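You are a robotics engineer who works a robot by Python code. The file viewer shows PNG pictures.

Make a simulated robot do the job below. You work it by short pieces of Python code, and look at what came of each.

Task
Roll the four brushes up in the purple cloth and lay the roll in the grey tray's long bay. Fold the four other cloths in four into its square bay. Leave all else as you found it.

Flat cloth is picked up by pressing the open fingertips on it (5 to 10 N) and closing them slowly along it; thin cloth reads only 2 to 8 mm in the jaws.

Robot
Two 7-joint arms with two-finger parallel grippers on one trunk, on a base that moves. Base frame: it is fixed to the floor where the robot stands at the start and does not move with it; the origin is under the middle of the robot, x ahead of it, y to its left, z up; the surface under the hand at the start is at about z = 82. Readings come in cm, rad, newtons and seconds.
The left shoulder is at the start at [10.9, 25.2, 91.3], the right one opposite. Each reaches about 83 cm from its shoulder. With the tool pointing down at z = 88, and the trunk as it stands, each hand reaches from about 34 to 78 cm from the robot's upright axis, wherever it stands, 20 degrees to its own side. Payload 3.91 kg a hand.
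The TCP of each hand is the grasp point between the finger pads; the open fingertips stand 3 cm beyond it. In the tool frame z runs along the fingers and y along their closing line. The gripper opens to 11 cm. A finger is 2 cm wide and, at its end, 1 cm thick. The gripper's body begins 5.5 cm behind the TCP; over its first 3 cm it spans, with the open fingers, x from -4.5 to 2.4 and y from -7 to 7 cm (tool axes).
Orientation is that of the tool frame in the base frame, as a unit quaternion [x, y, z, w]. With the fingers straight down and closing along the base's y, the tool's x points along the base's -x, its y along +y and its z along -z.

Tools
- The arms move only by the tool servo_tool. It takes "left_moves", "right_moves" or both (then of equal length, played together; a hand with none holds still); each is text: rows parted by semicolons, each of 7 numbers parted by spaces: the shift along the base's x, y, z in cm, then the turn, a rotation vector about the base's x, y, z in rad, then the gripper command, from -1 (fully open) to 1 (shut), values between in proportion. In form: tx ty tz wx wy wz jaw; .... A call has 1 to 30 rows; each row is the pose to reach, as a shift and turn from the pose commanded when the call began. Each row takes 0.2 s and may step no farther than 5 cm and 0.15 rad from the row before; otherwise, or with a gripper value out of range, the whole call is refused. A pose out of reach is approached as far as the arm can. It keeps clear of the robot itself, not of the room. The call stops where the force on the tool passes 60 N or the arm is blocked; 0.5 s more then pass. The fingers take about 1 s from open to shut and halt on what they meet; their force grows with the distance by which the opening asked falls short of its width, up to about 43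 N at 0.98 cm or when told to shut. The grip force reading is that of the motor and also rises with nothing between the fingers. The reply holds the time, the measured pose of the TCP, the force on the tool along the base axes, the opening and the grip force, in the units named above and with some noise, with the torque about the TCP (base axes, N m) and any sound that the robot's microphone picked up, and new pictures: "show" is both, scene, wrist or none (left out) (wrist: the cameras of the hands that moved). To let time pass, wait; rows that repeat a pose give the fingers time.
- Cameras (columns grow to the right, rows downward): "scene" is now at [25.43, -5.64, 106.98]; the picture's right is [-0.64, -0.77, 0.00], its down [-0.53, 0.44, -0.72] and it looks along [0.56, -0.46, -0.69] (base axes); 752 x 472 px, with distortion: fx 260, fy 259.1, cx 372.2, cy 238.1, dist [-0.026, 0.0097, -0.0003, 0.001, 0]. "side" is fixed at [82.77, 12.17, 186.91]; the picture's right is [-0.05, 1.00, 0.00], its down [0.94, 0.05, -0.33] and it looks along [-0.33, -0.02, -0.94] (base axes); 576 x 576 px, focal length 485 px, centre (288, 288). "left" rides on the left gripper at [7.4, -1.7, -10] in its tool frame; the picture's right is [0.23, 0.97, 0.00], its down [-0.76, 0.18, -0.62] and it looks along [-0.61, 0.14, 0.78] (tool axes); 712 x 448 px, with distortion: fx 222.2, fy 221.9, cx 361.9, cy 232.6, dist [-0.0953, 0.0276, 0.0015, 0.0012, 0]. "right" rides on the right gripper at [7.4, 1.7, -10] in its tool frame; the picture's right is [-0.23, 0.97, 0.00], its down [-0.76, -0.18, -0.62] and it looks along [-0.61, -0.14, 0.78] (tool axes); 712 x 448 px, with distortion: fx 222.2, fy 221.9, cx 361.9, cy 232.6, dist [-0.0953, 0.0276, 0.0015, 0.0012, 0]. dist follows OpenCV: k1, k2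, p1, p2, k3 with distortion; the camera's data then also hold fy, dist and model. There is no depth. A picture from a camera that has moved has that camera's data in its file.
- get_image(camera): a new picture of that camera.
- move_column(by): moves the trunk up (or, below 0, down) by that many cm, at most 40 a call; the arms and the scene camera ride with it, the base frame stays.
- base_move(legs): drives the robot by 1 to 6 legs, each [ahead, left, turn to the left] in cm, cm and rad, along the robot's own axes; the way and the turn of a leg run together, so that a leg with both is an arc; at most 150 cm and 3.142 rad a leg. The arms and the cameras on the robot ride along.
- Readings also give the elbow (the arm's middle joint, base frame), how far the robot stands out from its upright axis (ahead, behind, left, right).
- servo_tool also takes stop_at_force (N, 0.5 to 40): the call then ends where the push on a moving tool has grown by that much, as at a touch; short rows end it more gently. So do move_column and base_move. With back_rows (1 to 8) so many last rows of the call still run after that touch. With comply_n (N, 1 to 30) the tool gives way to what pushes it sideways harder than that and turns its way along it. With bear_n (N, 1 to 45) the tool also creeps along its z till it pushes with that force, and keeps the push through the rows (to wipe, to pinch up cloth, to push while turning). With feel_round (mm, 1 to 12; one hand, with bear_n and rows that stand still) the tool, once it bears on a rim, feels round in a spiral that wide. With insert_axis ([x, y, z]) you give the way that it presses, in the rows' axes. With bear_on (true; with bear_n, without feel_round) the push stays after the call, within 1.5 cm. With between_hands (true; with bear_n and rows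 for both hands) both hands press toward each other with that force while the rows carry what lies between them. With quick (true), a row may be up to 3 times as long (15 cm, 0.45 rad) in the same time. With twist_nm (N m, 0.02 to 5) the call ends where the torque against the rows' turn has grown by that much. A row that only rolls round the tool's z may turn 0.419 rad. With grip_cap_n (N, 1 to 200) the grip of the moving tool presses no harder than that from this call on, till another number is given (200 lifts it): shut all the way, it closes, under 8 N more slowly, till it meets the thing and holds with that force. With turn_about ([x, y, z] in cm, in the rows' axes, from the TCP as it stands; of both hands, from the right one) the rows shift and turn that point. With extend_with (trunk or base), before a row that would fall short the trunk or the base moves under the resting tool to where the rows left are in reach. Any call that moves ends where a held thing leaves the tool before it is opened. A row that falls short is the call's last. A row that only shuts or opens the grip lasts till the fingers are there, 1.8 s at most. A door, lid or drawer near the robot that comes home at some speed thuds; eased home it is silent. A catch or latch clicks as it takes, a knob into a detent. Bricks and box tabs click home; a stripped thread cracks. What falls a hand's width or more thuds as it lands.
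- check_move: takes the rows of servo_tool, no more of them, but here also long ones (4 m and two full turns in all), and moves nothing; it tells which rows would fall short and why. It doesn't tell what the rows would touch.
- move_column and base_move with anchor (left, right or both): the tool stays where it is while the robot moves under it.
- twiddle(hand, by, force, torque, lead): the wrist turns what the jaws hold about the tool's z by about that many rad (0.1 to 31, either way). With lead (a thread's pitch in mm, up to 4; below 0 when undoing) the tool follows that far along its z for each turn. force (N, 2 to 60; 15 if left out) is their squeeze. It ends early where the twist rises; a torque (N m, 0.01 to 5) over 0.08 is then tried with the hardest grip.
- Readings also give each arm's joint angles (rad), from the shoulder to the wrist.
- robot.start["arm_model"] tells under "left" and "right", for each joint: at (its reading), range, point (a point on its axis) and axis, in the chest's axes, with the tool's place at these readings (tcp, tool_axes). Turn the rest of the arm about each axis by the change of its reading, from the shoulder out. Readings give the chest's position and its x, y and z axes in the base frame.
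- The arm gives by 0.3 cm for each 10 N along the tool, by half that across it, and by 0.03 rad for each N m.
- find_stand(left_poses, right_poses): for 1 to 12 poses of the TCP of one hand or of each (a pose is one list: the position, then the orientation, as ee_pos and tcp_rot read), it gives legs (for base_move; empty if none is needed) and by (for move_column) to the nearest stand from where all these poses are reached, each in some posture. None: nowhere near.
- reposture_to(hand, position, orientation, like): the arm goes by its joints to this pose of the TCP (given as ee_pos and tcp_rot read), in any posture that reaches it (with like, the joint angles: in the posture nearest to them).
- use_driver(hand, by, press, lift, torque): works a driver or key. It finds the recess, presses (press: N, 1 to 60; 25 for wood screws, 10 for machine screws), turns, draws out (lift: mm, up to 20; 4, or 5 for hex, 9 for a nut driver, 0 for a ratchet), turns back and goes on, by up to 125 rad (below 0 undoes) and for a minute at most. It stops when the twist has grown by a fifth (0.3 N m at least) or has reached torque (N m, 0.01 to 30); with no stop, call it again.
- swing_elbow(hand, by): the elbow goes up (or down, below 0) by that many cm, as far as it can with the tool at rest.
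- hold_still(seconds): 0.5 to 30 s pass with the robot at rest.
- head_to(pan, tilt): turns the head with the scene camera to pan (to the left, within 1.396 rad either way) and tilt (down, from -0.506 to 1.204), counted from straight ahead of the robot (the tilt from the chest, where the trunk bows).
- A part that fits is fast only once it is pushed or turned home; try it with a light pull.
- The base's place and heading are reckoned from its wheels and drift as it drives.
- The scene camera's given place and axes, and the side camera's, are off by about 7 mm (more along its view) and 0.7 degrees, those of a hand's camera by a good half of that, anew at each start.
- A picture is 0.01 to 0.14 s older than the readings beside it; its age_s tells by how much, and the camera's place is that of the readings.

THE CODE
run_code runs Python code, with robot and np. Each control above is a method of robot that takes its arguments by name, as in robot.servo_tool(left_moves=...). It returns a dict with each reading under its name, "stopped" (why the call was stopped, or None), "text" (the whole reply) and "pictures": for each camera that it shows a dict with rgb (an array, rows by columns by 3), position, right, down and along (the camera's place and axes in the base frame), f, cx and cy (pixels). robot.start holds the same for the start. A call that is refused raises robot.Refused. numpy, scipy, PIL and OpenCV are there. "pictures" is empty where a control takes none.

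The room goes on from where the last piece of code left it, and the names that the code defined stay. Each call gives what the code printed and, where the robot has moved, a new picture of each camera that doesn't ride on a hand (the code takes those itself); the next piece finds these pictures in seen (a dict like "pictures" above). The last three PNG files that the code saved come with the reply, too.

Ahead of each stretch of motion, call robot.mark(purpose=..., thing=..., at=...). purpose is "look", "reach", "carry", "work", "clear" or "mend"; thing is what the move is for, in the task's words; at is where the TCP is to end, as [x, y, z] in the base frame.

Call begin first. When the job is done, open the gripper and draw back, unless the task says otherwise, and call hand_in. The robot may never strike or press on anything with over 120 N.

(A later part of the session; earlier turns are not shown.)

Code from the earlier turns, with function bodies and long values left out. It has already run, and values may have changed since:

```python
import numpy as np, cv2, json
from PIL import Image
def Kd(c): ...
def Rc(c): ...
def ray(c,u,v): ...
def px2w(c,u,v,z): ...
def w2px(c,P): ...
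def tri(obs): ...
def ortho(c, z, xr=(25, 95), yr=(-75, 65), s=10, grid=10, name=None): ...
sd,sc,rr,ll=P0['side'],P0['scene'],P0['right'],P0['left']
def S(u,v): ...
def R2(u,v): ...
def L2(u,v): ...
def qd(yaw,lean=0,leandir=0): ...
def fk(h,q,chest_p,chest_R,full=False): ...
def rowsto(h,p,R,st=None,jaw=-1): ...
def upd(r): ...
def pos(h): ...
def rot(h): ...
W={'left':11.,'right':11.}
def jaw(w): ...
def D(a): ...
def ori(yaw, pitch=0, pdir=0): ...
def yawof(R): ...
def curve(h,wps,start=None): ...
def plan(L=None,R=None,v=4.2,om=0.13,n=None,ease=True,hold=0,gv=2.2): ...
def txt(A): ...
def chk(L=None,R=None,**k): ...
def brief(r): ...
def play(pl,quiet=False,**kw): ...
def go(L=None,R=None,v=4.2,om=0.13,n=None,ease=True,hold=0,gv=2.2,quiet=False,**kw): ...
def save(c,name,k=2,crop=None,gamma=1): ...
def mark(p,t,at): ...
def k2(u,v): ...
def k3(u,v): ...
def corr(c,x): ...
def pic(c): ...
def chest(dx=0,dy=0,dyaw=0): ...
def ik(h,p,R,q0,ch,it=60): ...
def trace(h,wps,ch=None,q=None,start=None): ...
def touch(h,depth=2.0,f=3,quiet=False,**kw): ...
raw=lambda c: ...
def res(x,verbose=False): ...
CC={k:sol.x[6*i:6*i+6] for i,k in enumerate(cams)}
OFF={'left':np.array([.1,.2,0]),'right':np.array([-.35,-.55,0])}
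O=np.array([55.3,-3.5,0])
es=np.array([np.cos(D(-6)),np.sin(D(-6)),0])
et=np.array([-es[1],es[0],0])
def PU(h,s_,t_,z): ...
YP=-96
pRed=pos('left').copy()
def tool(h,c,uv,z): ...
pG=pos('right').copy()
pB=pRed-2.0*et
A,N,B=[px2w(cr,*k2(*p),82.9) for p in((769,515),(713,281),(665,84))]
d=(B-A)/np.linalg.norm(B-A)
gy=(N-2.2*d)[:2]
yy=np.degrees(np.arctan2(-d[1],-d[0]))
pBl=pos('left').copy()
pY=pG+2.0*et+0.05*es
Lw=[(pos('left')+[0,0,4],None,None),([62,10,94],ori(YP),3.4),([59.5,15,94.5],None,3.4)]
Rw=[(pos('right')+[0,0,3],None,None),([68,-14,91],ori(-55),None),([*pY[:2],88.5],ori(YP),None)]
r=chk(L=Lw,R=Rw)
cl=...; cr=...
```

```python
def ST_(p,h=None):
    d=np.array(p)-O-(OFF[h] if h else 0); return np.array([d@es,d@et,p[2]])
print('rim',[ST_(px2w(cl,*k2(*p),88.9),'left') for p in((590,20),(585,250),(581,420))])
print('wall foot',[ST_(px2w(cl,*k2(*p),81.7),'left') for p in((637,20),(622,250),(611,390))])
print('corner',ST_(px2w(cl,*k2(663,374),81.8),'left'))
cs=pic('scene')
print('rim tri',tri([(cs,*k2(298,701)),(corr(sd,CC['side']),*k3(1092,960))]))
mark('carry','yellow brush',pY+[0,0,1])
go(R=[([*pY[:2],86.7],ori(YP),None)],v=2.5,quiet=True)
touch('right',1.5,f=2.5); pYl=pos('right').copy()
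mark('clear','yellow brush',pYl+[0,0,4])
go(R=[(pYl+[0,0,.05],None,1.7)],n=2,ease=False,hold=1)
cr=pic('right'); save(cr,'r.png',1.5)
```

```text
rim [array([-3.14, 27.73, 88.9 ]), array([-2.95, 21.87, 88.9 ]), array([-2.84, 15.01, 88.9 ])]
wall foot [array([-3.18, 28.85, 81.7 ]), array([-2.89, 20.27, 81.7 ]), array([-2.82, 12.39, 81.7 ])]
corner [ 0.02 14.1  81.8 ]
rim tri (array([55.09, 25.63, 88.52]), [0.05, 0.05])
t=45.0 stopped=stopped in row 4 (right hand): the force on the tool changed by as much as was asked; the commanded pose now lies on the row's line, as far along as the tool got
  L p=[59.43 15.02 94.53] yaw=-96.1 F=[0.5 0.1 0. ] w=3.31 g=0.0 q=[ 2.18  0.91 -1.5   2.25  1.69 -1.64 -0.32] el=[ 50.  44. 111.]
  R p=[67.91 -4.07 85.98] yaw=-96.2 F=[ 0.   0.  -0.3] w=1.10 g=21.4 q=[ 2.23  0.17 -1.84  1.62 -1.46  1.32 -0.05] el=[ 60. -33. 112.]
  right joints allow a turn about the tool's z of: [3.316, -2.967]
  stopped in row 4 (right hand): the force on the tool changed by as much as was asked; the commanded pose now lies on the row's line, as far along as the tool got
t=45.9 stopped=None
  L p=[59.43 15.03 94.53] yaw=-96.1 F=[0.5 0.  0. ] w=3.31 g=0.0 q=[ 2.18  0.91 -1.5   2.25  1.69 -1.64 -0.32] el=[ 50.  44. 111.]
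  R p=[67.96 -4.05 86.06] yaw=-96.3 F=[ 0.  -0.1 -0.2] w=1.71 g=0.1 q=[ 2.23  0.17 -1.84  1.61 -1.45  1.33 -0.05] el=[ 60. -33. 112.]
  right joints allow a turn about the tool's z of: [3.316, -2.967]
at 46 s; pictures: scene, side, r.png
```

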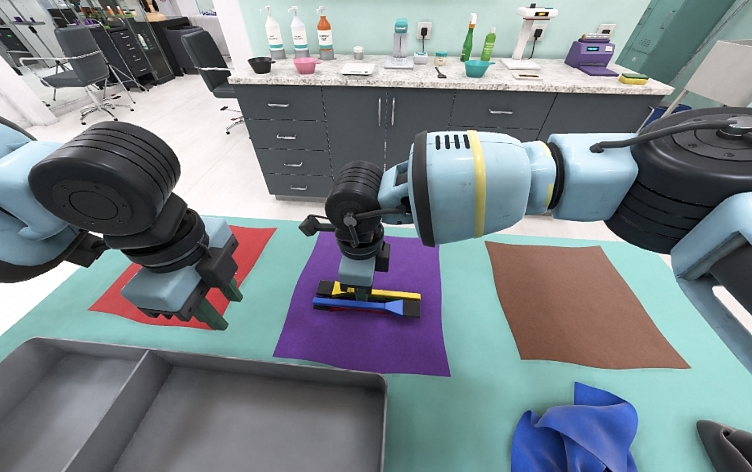

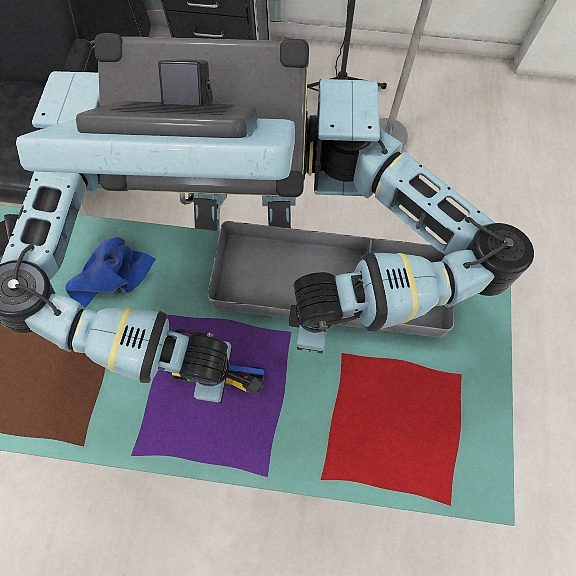

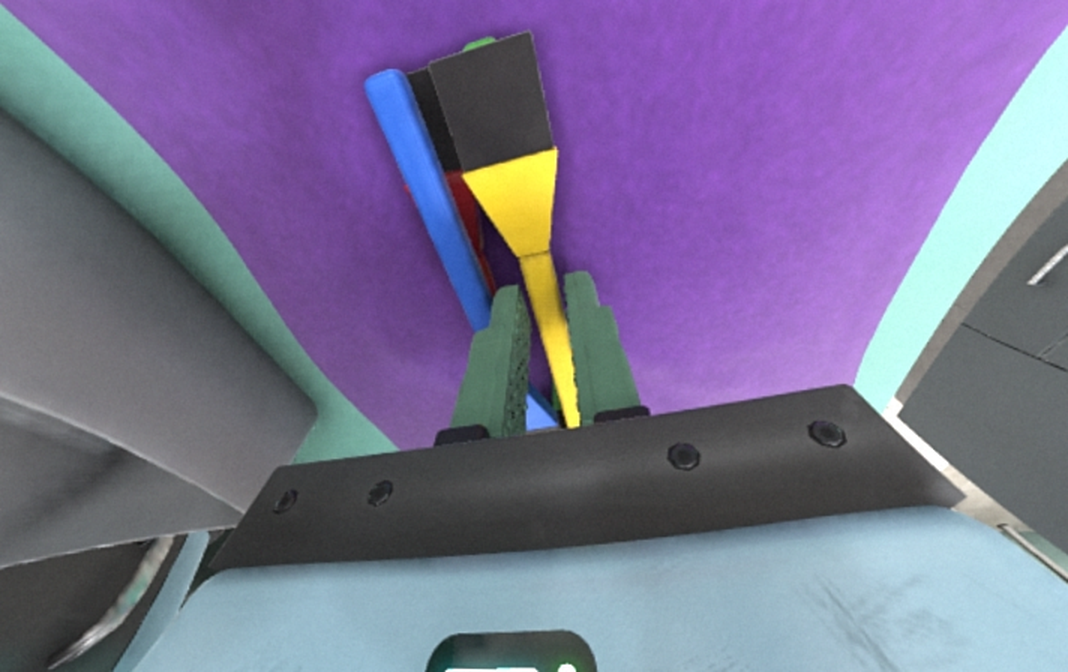

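```python
Rw=[(pos('right')+[0,0,3.5],None,None),(PU('right',5,-10.5,91),ori(YP),3.6),(PU('right',2.5,-12.3,88.5),None,3.6)]
Lw=[(PU('left',4.5,17,94),None,3.6),(PU('left',2.8,13,91),ori(YP),3.6),(PU('left',2.5,12.3,88.5),None,3.6)]
r=chk(L=Lw,R=Rw)
if 'every row' in r['text']:
    mark('reach','purple cloth',PU('right',2.5,-12.3,84.8)); go(L=Lw,R=Rw,v=3.5)
    cl,cr=pic('left'),pic('right'); save(cl,'l.png',1.5);save(cr,'r.png',1.5)
def overlay(h,c,z,name,w=None,at=None,k=1.5):
    im=np.array(Image.fromarray(c['rgb']).resize((int(c['rgb'].shape[1]*k),int(c['rgb'].shape[0]*k)),Image.LANCZOS)); w=w or W[h]
    p=pos(h) if at is None else np.array(at)
    for sg in(-1,1):
        Q=np.array([p+rot(h).apply([x,sg*y,0]) for x,y in((1,w/2),(-1,w/2),(-1,w/2+1),(1,w/2+1))]);Q[:,2]=z
        cv2.polylines(im,[np.round((w2px(c,Q)+.5)*k-.5).astype(np.int32)],True,(255,255,0),1,cv2.LINE_AA)
    Image.fromarray(im).save(name)
overlay('left',cl,81.7,'l.png');overlay('right',cr,81.85,'r.png')
```

```text
7 rows: every row is in reach
t=48.0 stopped=None
  L p=[59.16  8.72 88.51] yaw=-96.1 F=[0.3 0.  0. ] w=3.57 g=0.0 q=[ 2.08  0.7  -1.59  2.22  1.53 -1.55 -0.16] el=[ 54.  39. 108.]
  R p=[ 56.07 -16.52  88.49] yaw=-95.8 F=[-0.1  0.1  0. ] w=3.69 g=0.1 q=[ 2.33  0.6  -1.86  2.29 -1.53  1.32  0.2 ] el=[ 56. -47. 115.]
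  left joints allow a turn about the tool's z of: [2.793, -3.142]
  right joints allow a turn about the tool's z of: [2.793, -3.142]
at 48 s; pictures: scene, side, l.png, r.png
```

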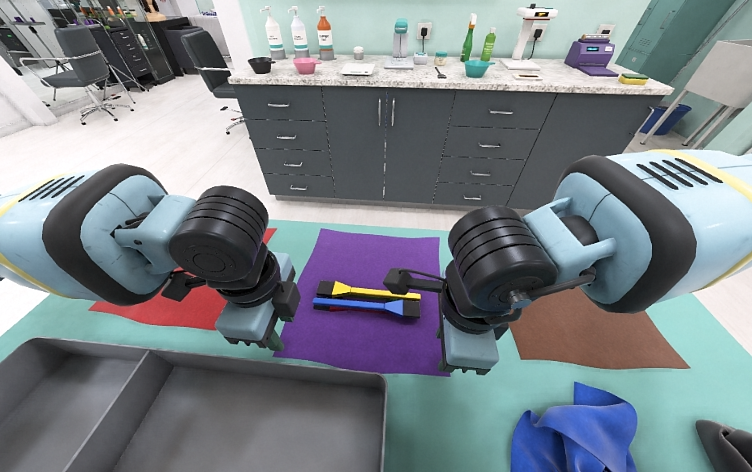

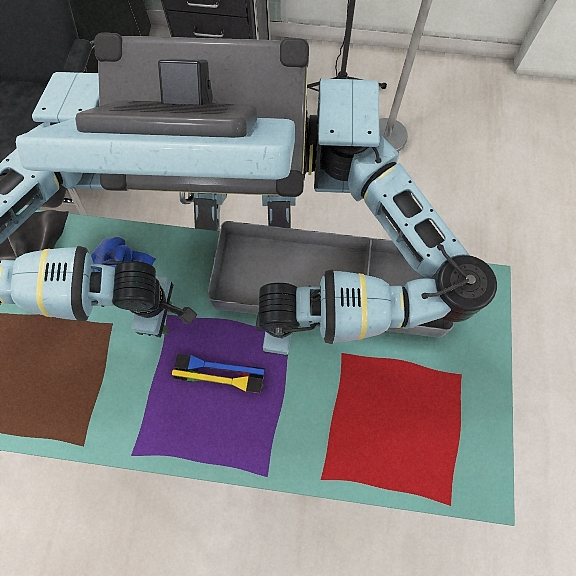

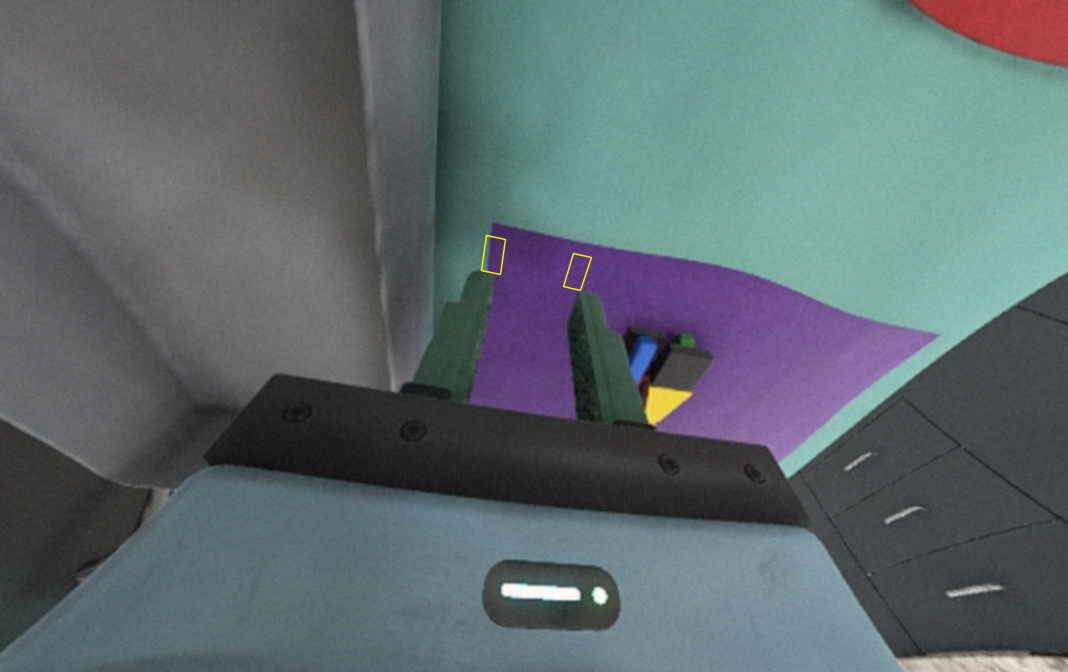

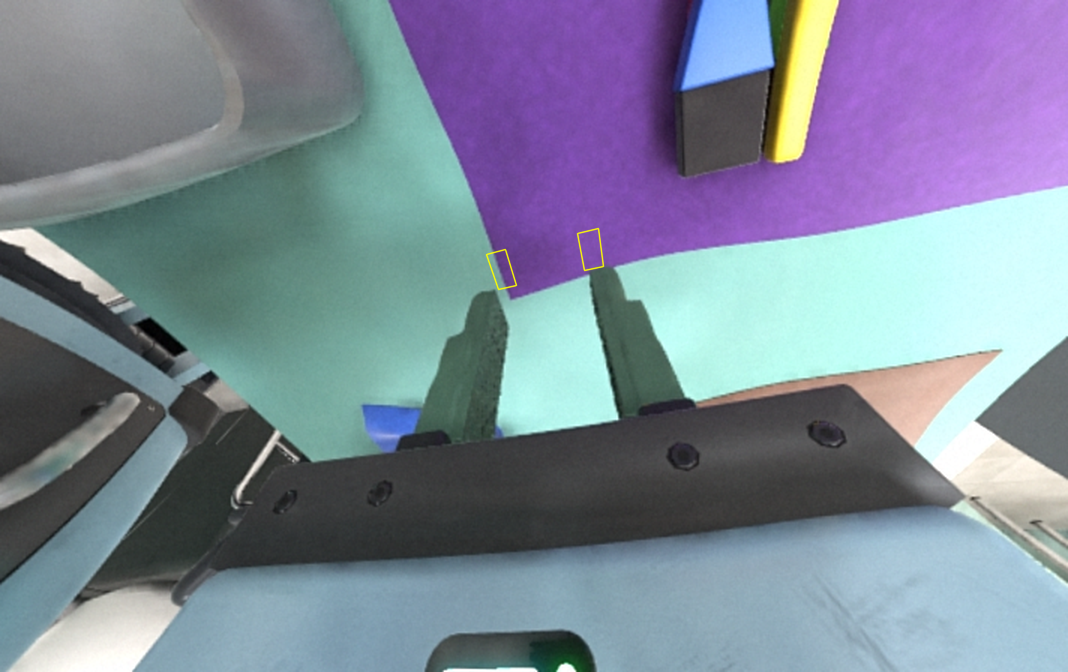

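```python
pl_=pos('left');pr_=pos('right')+0.3*et
mark('reach','purple cloth',[*pr_[:2],84.8])
go(L=[([*pl_[:2],85.0],ori(YP),None)],R=[([*pr_[:2],85.15],ori(YP),None)],v=2.5,quiet=True)
def pinchrows(h,shift,pre=3,step=0.45,post=2):
    w0=W[h]; ws=list(np.arange(w0-step,1.0,-step))+[0]
    rows=[[0,0,0,0,0,0,w0]]*pre
    for w in ws:
        f=(w0-max(w,0.3))/(w0-0.3); rows.append(list(np.array(shift)*f)+[0,0,0,w])
    rows+=[rows[-1]]*post
    return np.array(rows,float)
mark('work','purple cloth',pos('right')+1.6*es)
r=play({h:pinchrows(h,1.6*es) for h in('left','right')},bear_n=7)
cl,cr=pic('left'),pic('right'); save(cl,'l.png',3,(200,100,520,340));save(cr,'r.png',3,(200,100,520,340))
```

```text
t=51.9 stopped=None
  L p=[60.68  8.46 84.81] yaw=-96.2 F=[-1.1 -0.7  6.8] w=0.68 g=25.0 q=[ 2.    0.68 -1.63  2.15  1.44 -1.51 -0.2 ] el=[ 55.  39. 106.]
  R p=[ 57.64 -16.4   84.92] yaw=-95.9 F=[-1.   0.1  5.1] w=0.65 g=25.2 q=[ 2.25  0.58 -1.9   2.22 -1.62  1.29  0.16] el=[ 56. -46. 112.]
  left_mean force: [-1.02, 0.11, 7.14]
  right_mean force: [-1.15, 0.48, 5.69]
  left joints allow a turn about the tool's z of: [2.793, -3.142]
  right joints allow a turn about the tool's z of: [2.793, -3.142]
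at 52 s; pictures: scene, side, l.png, r.png
```

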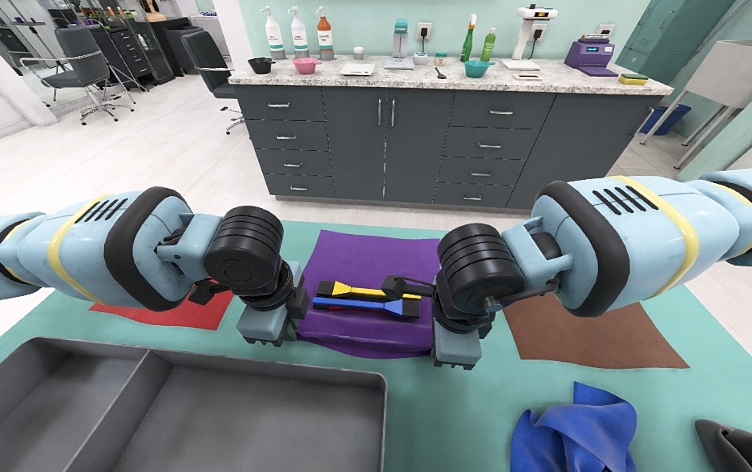

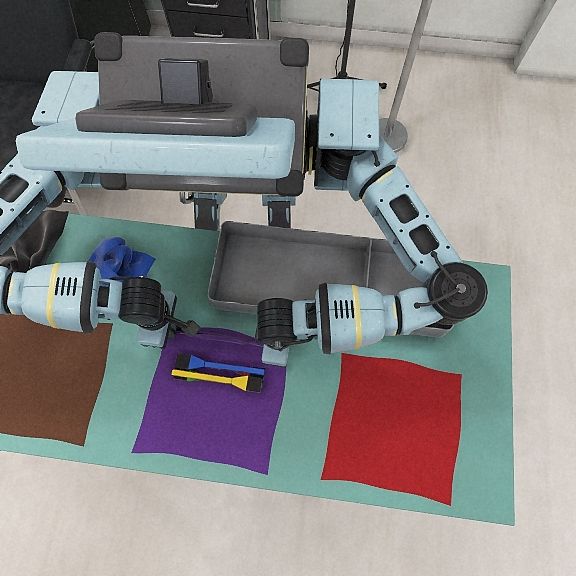

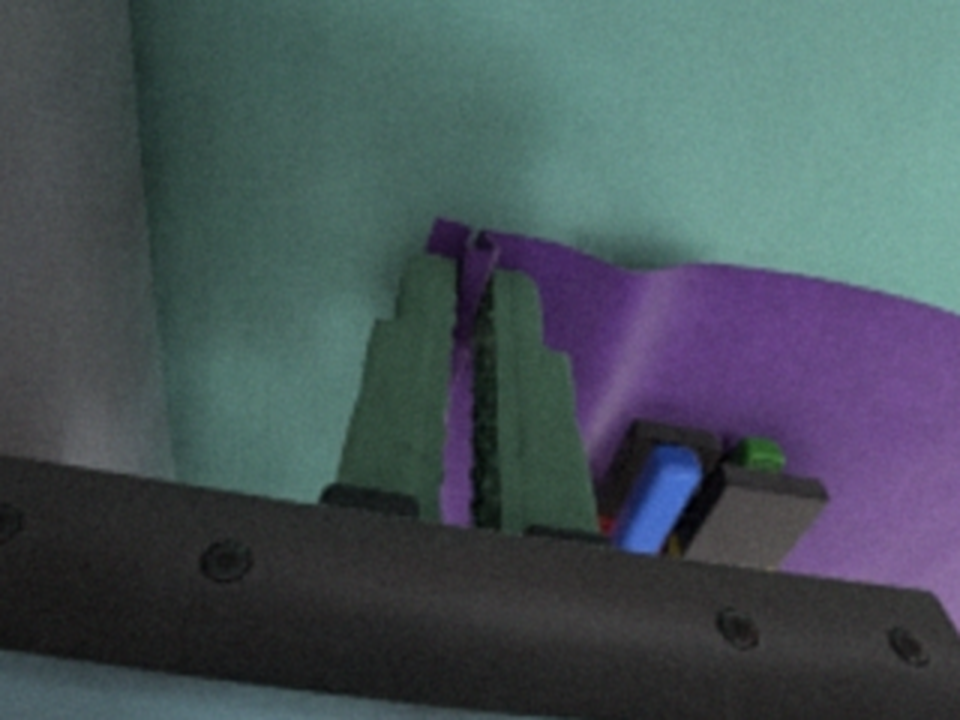

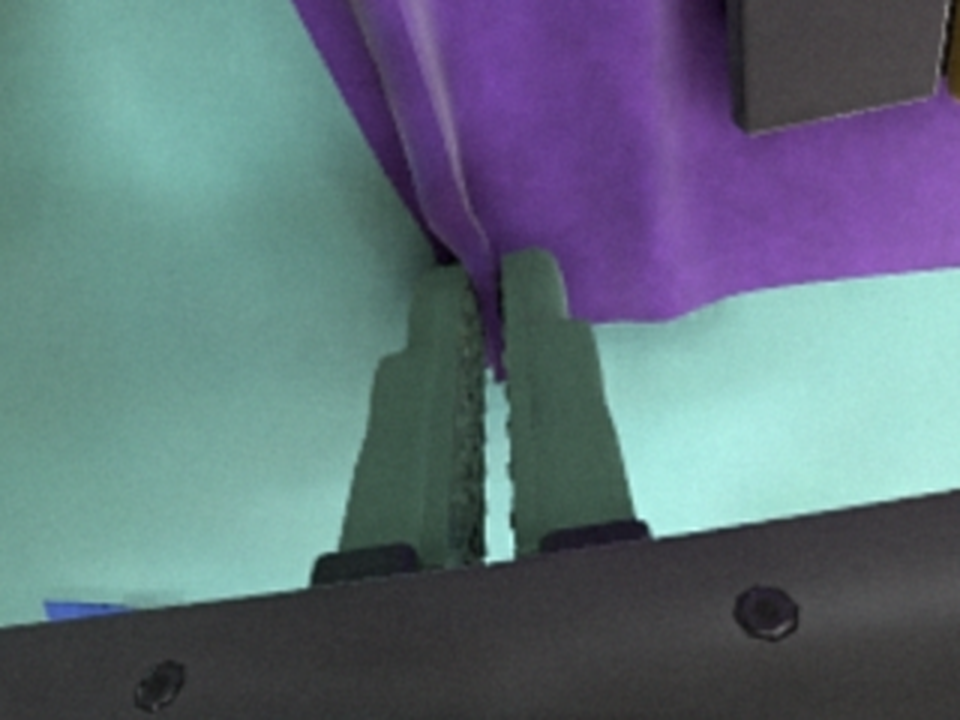

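```python
ZTAB={'left':81.65,'right':81.8}
def FP(h,s_,t_,hz,lean=0,w=None,yaw=None):
    # fingertip point in purple-cloth coordinates; lean>0: fingers point back (towards -s)
    R=ori(YP if yaw is None else yaw,lean,174); return (PU(h,s_,t_,ZTAB[h]+hz)-R.apply([0,0,3]),R,w)
print(ST_(pos('left'),'left'),ST_(pos('right'),'right'))
arc=[(4.5,1.8,3),(6.0,3.7,12),(8.3,4.4,24),(10.4,3.9,35),(11.3,3.0,42)]
Lw=[FP('left',a,12.3,b,c) for a,b,c in arc];Rw=[FP('right',a,-12.05,b,c) for a,b,c in arc]
r=chk(L=Lw,R=Rw,v=2,om=0.09)
if 'every row' in r['text']:
    mark('work','purple cloth',Rw[-1][0]); go(L=Lw,R=Rw,v=2,om=0.09)
    cl,cr,cs=pic('left'),pic('right'),pic('scene'); save(cl,'l.png',3,(200,100,520,340));save(cr,'r.png',2);save(cs,'s.png',5,(260,220,500,380))
```

```text
[ 4.02 12.25 84.81] [  3.97 -12.    84.92]
10 rows: every row is in reach
t=54.6 stopped=None
  L p=[70.02  7.6  86.63] yaw=-95.9 F=[0.7 0.  1.1] w=0.23 g=25.2 q=[ 2.06  0.27 -1.77  1.1   2.12 -1.92 -0.82] el=[ 60.  26. 107.]
  R p=[ 66.99 -17.45  86.85] yaw=-95.9 F=[ 0.2  0.9 -0.6] w=0.23 g=25.3 q=[ 2.08  0.41 -1.77  1.33 -0.93  1.75 -0.56] el=[ 59. -41. 108.]
  left joints allow a turn about the tool's z of: [2.094, -4.014]
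  right joints allow a turn about the tool's z of: [3.84, -2.443]
at 55 s; pictures: scene, side, l.png, r.png, s.png
```

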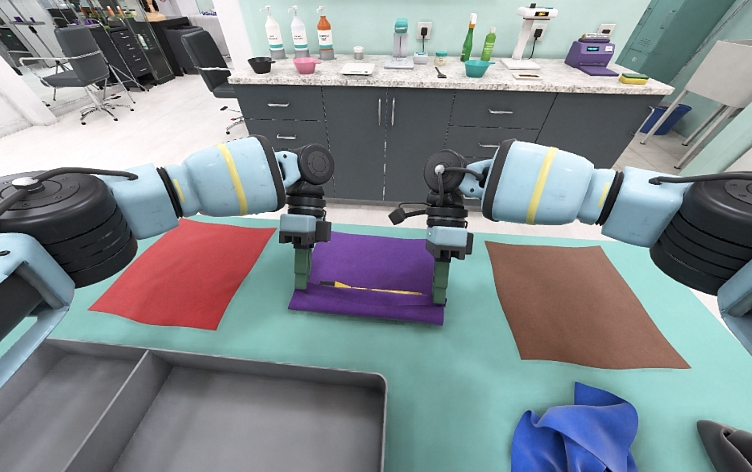

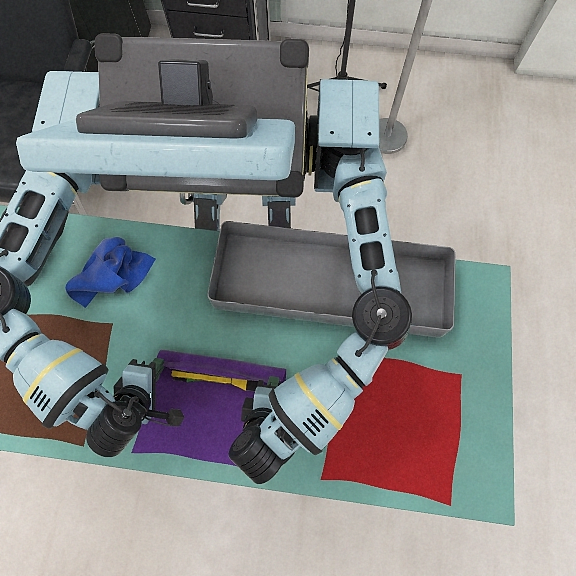

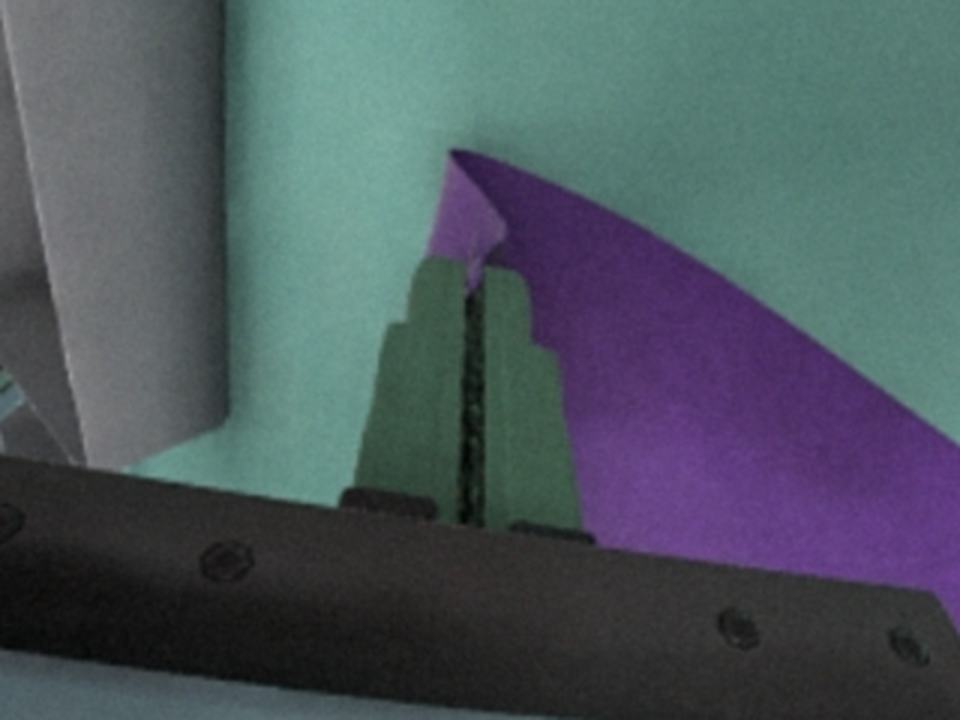

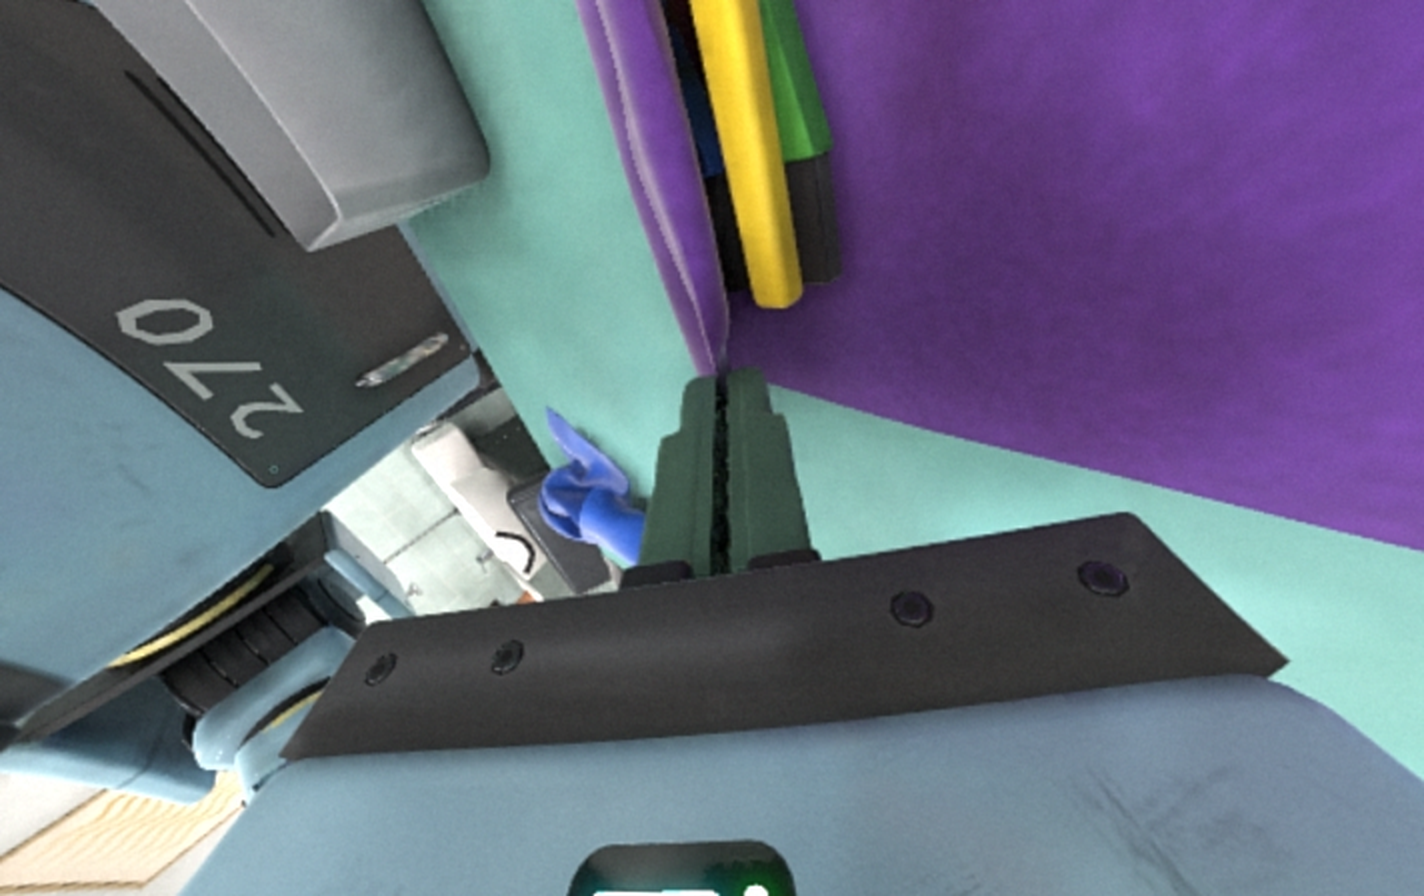

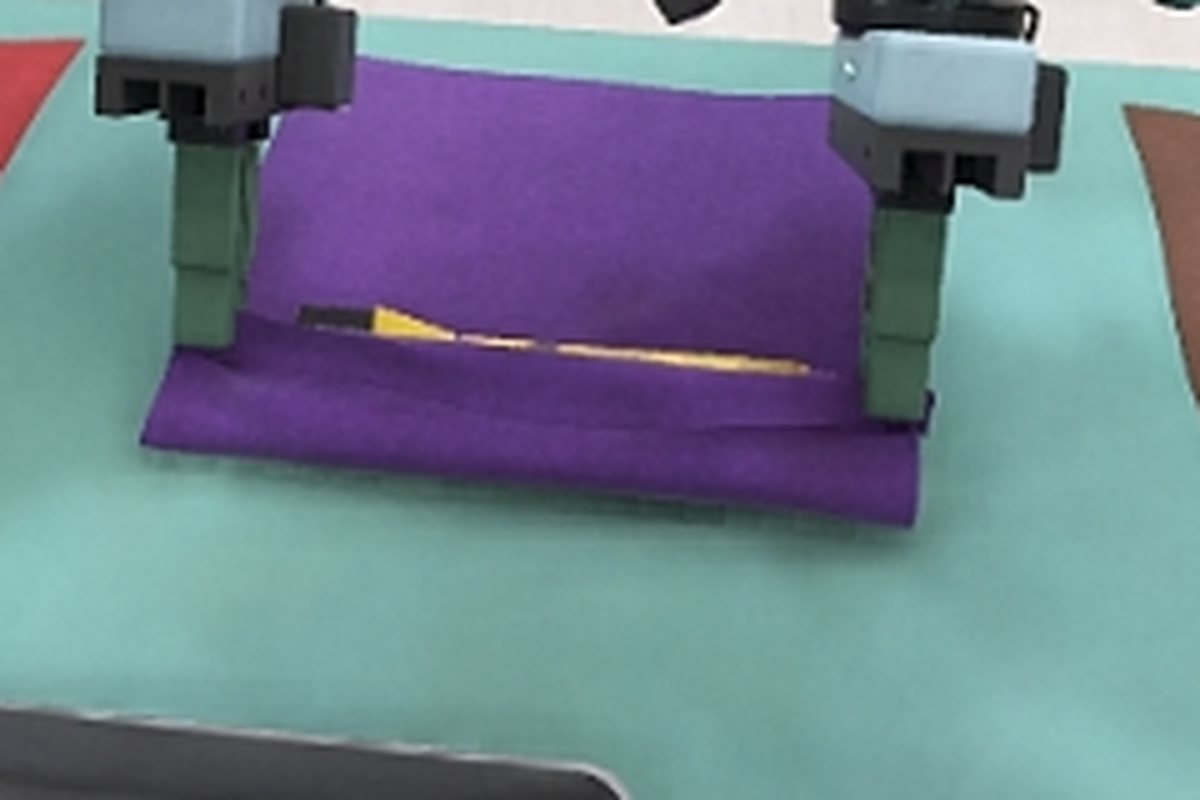

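```python
def orthoST(c,z,sr,tr,name=None,s=25,grid=5,o=None,ex=None,gamma=1):
    o=O if o is None else np.array([o[0],o[1],0]); e1=es if ex is None else np.array([np.cos(D(ex)),np.sin(D(ex)),0]); e2=np.array([-e1[1],e1[0],0])
    ss=np.arange(sr[1],sr[0],-1/s); ts=np.arange(tr[1],tr[0],-1/s); A,B=np.meshgrid(ss,ts,indexing='ij')
    P=o+A.ravel()[:,None]*e1+B.ravel()[:,None]*e2+[0,0,z]
    uv=np.clip(np.nan_to_num(w2px(c,P),nan=-10),-100,5000).astype('float32')
    im=cv2.remap(np.ascontiguousarray(c['rgb']),uv[:,0].reshape(A.shape),uv[:,1].reshape(A.shape),cv2.INTER_CUBIC)
    if gamma!=1: im=(255*(im/255.)**gamma).astype('uint8')
    ov=im.copy()
    for x in np.arange(np.ceil(sr[0]/grid)*grid,sr[1],grid): r=int(round((sr[1]-x)*s)); cv2.line(ov,(0,r),(im.shape[1],r),(255,255,255),1)
    for y in np.arange(np.ceil(tr[0]/grid)*grid,tr[1],grid): cc=int(round((tr[1]-y)*s)); cv2.line(ov,(cc,0),(cc,im.shape[0]),(255,255,255),1)
    im=cv2.addWeighted(im,.7,ov,.3,0)
    for x in np.arange(np.ceil(sr[0]/grid)*grid,sr[1],grid): cv2.putText(im,'%g'%x,(2,int(round((sr[1]-x)*s))-2),0,.5,(255,255,0),1,cv2.LINE_AA)
    for y in np.arange(np.ceil(tr[0]/grid)*grid,tr[1],grid): cv2.putText(im,'%g'%y,(int(round((tr[1]-y)*s))+2,14),0,.5,(255,255,0),1,cv2.LINE_AA)
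    if name: Image.fromarray(im).save(name)
    return im
cd=pic('side'); _=orthoST(cd,83.2,(0,32),(-20,20),'o.png',gamma=.7)
```

```text
at 55 s; pictures: o.png
```

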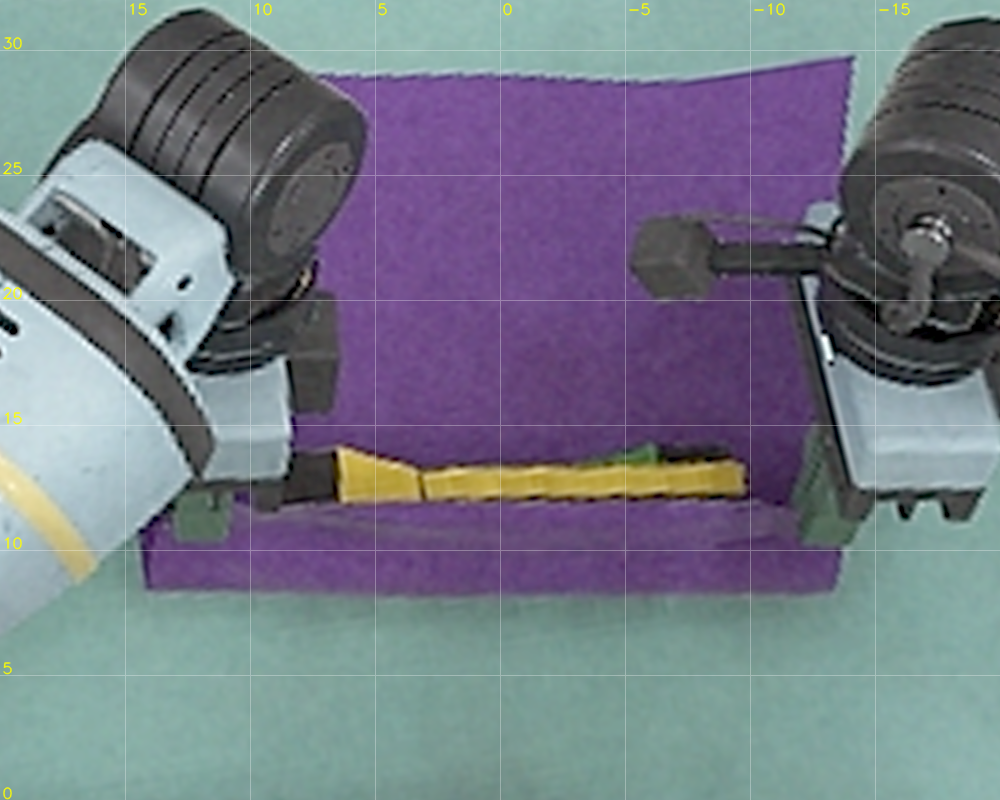

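```python
mark('clear','purple cloth',pos('right')+2*es)
c42,s42=np.cos(D(42)),np.sin(D(42))
Lw=[FP('left',11.3+1.4*c42,12.3,3.2-1.4*s42,42,3.0)];Rw=[FP('right',11.3+1.4*c42,-12.05,3.2-1.4*s42,42,3.0)]
go(L=Lw,R=Rw,n=3,ease=False,hold=2)
cl,cr,cs=pic('left'),pic('right'),pic('scene'); save(cl,'l.png',3,(200,100,520,340));save(cr,'r.png',2);save(cs,'s.png',5,(260,220,500,380))
```

```text
t=56.0 stopped=None
  L p=[70.86  7.39 86.16] yaw=-96.0 F=[ 0.3 -0.2  1.1] w=3.00 g=0.0 q=[ 2.07  0.24 -1.81  1.03  2.13 -1.92 -0.87] el=[ 60.  25. 107.]
  R p=[ 67.99 -17.53  86.25] yaw=-95.9 F=[ 0.5  0.5 -0.6] w=3.04 g=0.0 q=[ 2.06  0.38 -1.78  1.26 -0.93  1.77 -0.59] el=[ 59. -40. 107.]
  left_mean force: [0.35, -0.16, 1.12]
  right_mean force: [0.31, 0.64, -0.59]
  left joints allow a turn about the tool's z of: [2.094, -4.189]
  right joints allow a turn about the tool's z of: [4.014, -2.443]
at 56 s; pictures: scene, side, l.png, r.png, s.png
```

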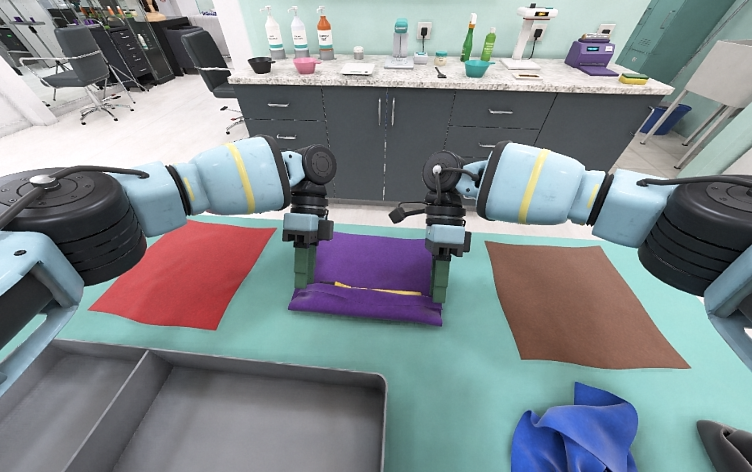

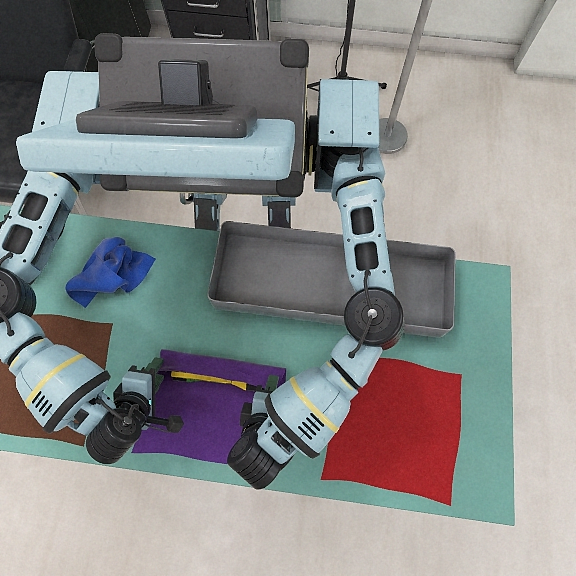

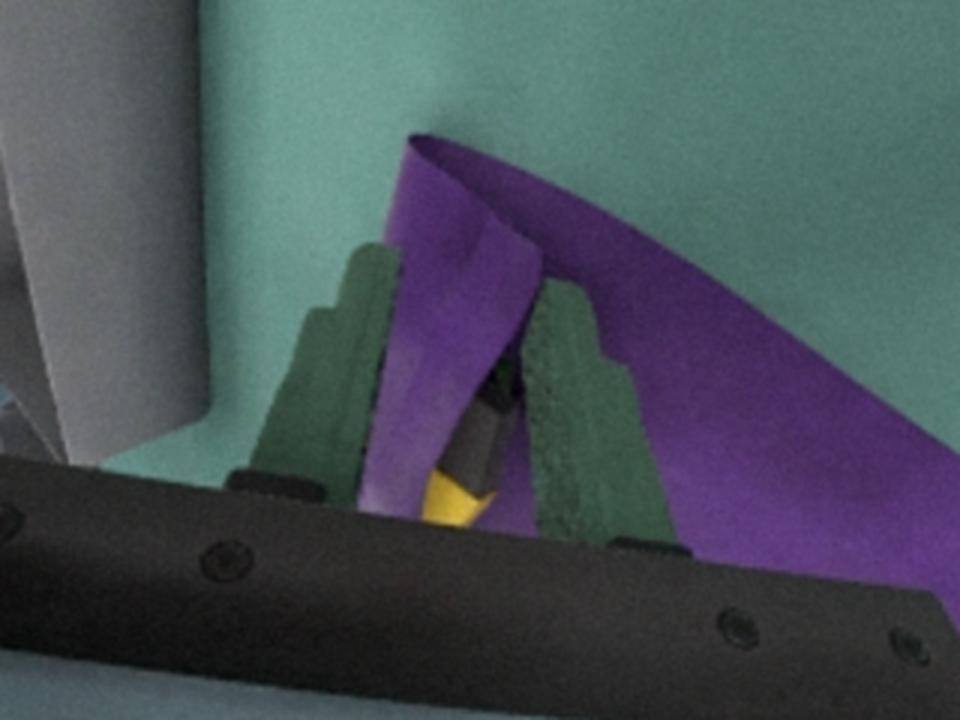

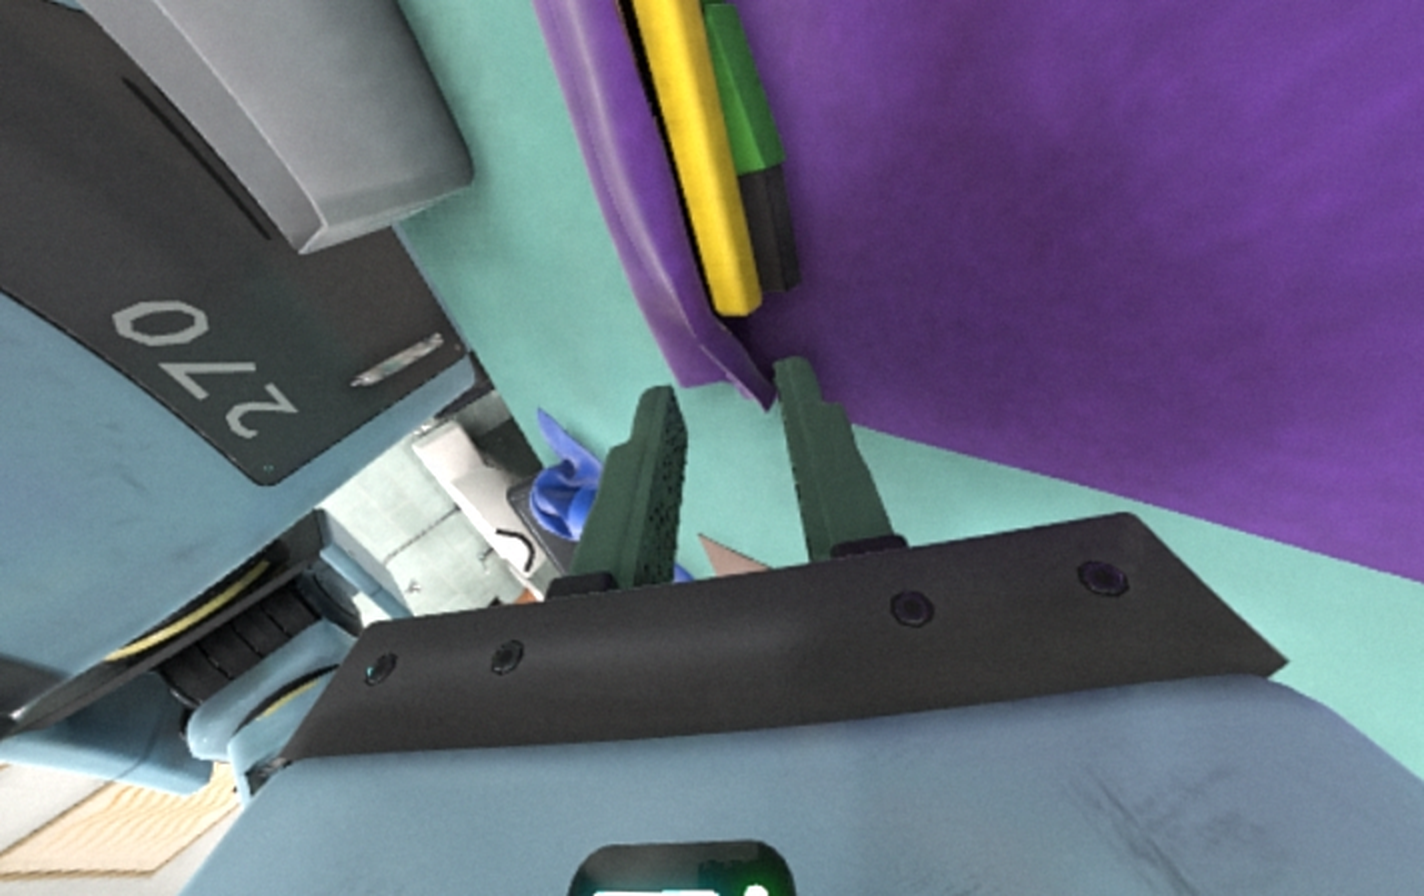

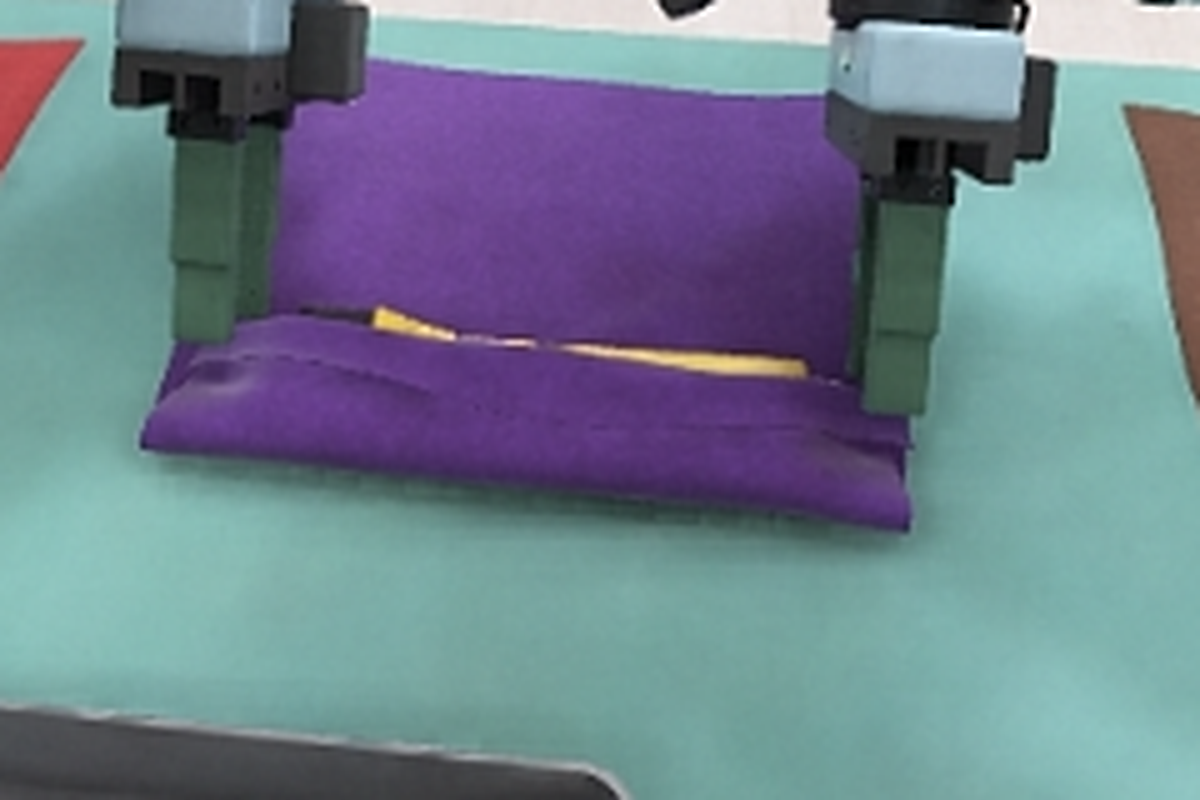

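```python
def kc(u,v,k,crop): return ((u+.5)/k-.5+crop[0],(v+.5)/k-.5+crop[1])
cr5=(260,220)
for p in((280,357),(340,367),(420,390),(600,428),(750,428),(830,428)): print('hem',ST_(px2w(cs,*kc(*p,5,cr5),84.1)))
for p in((300,316),(420,338),(600,358),(780,376)): print('ridge',ST_(px2w(cs,*kc(*p,5,cr5),84.4)))
for p in((375,308),(570,345),(805,361)): print('yellow front top edge',ST_(px2w(cs,*kc(*p,5,cr5),83.75)))
cd=pic('side'); _=orthoST(cd,84,(4,20),(-16,16),'o.png',gamma=.6,s=40); _=orthoST(cs,84.1,(4,20),(-16,16),'o2.png',gamma=.6,s=40)
save(cr,'r.png',4,(240,0,440,220),gamma=.7)
```

```text
hem [11.54  9.67 84.1 ]
hem [11.37  7.38 84.1 ]
hem [10.75  4.3  84.1 ]
hem [ 9.95 -2.25 84.1 ]
hem [10.52 -7.48 84.1 ]
hem [ 10.82 -10.26  84.1 ]
ridge [13.2   9.29 84.4 ]
ridge [12.74  4.65 84.4 ]
ridge [12.61 -2.   84.4 ]
ridge [12.56 -8.49 84.4 ]
yellow front top edge [14.3   6.75 83.75]
yellow front top edge [13.47 -0.82 83.75]
yellow front top edge [13.72 -9.49 83.75]
at 56 s; pictures: o.png, o2.png, r.png
```

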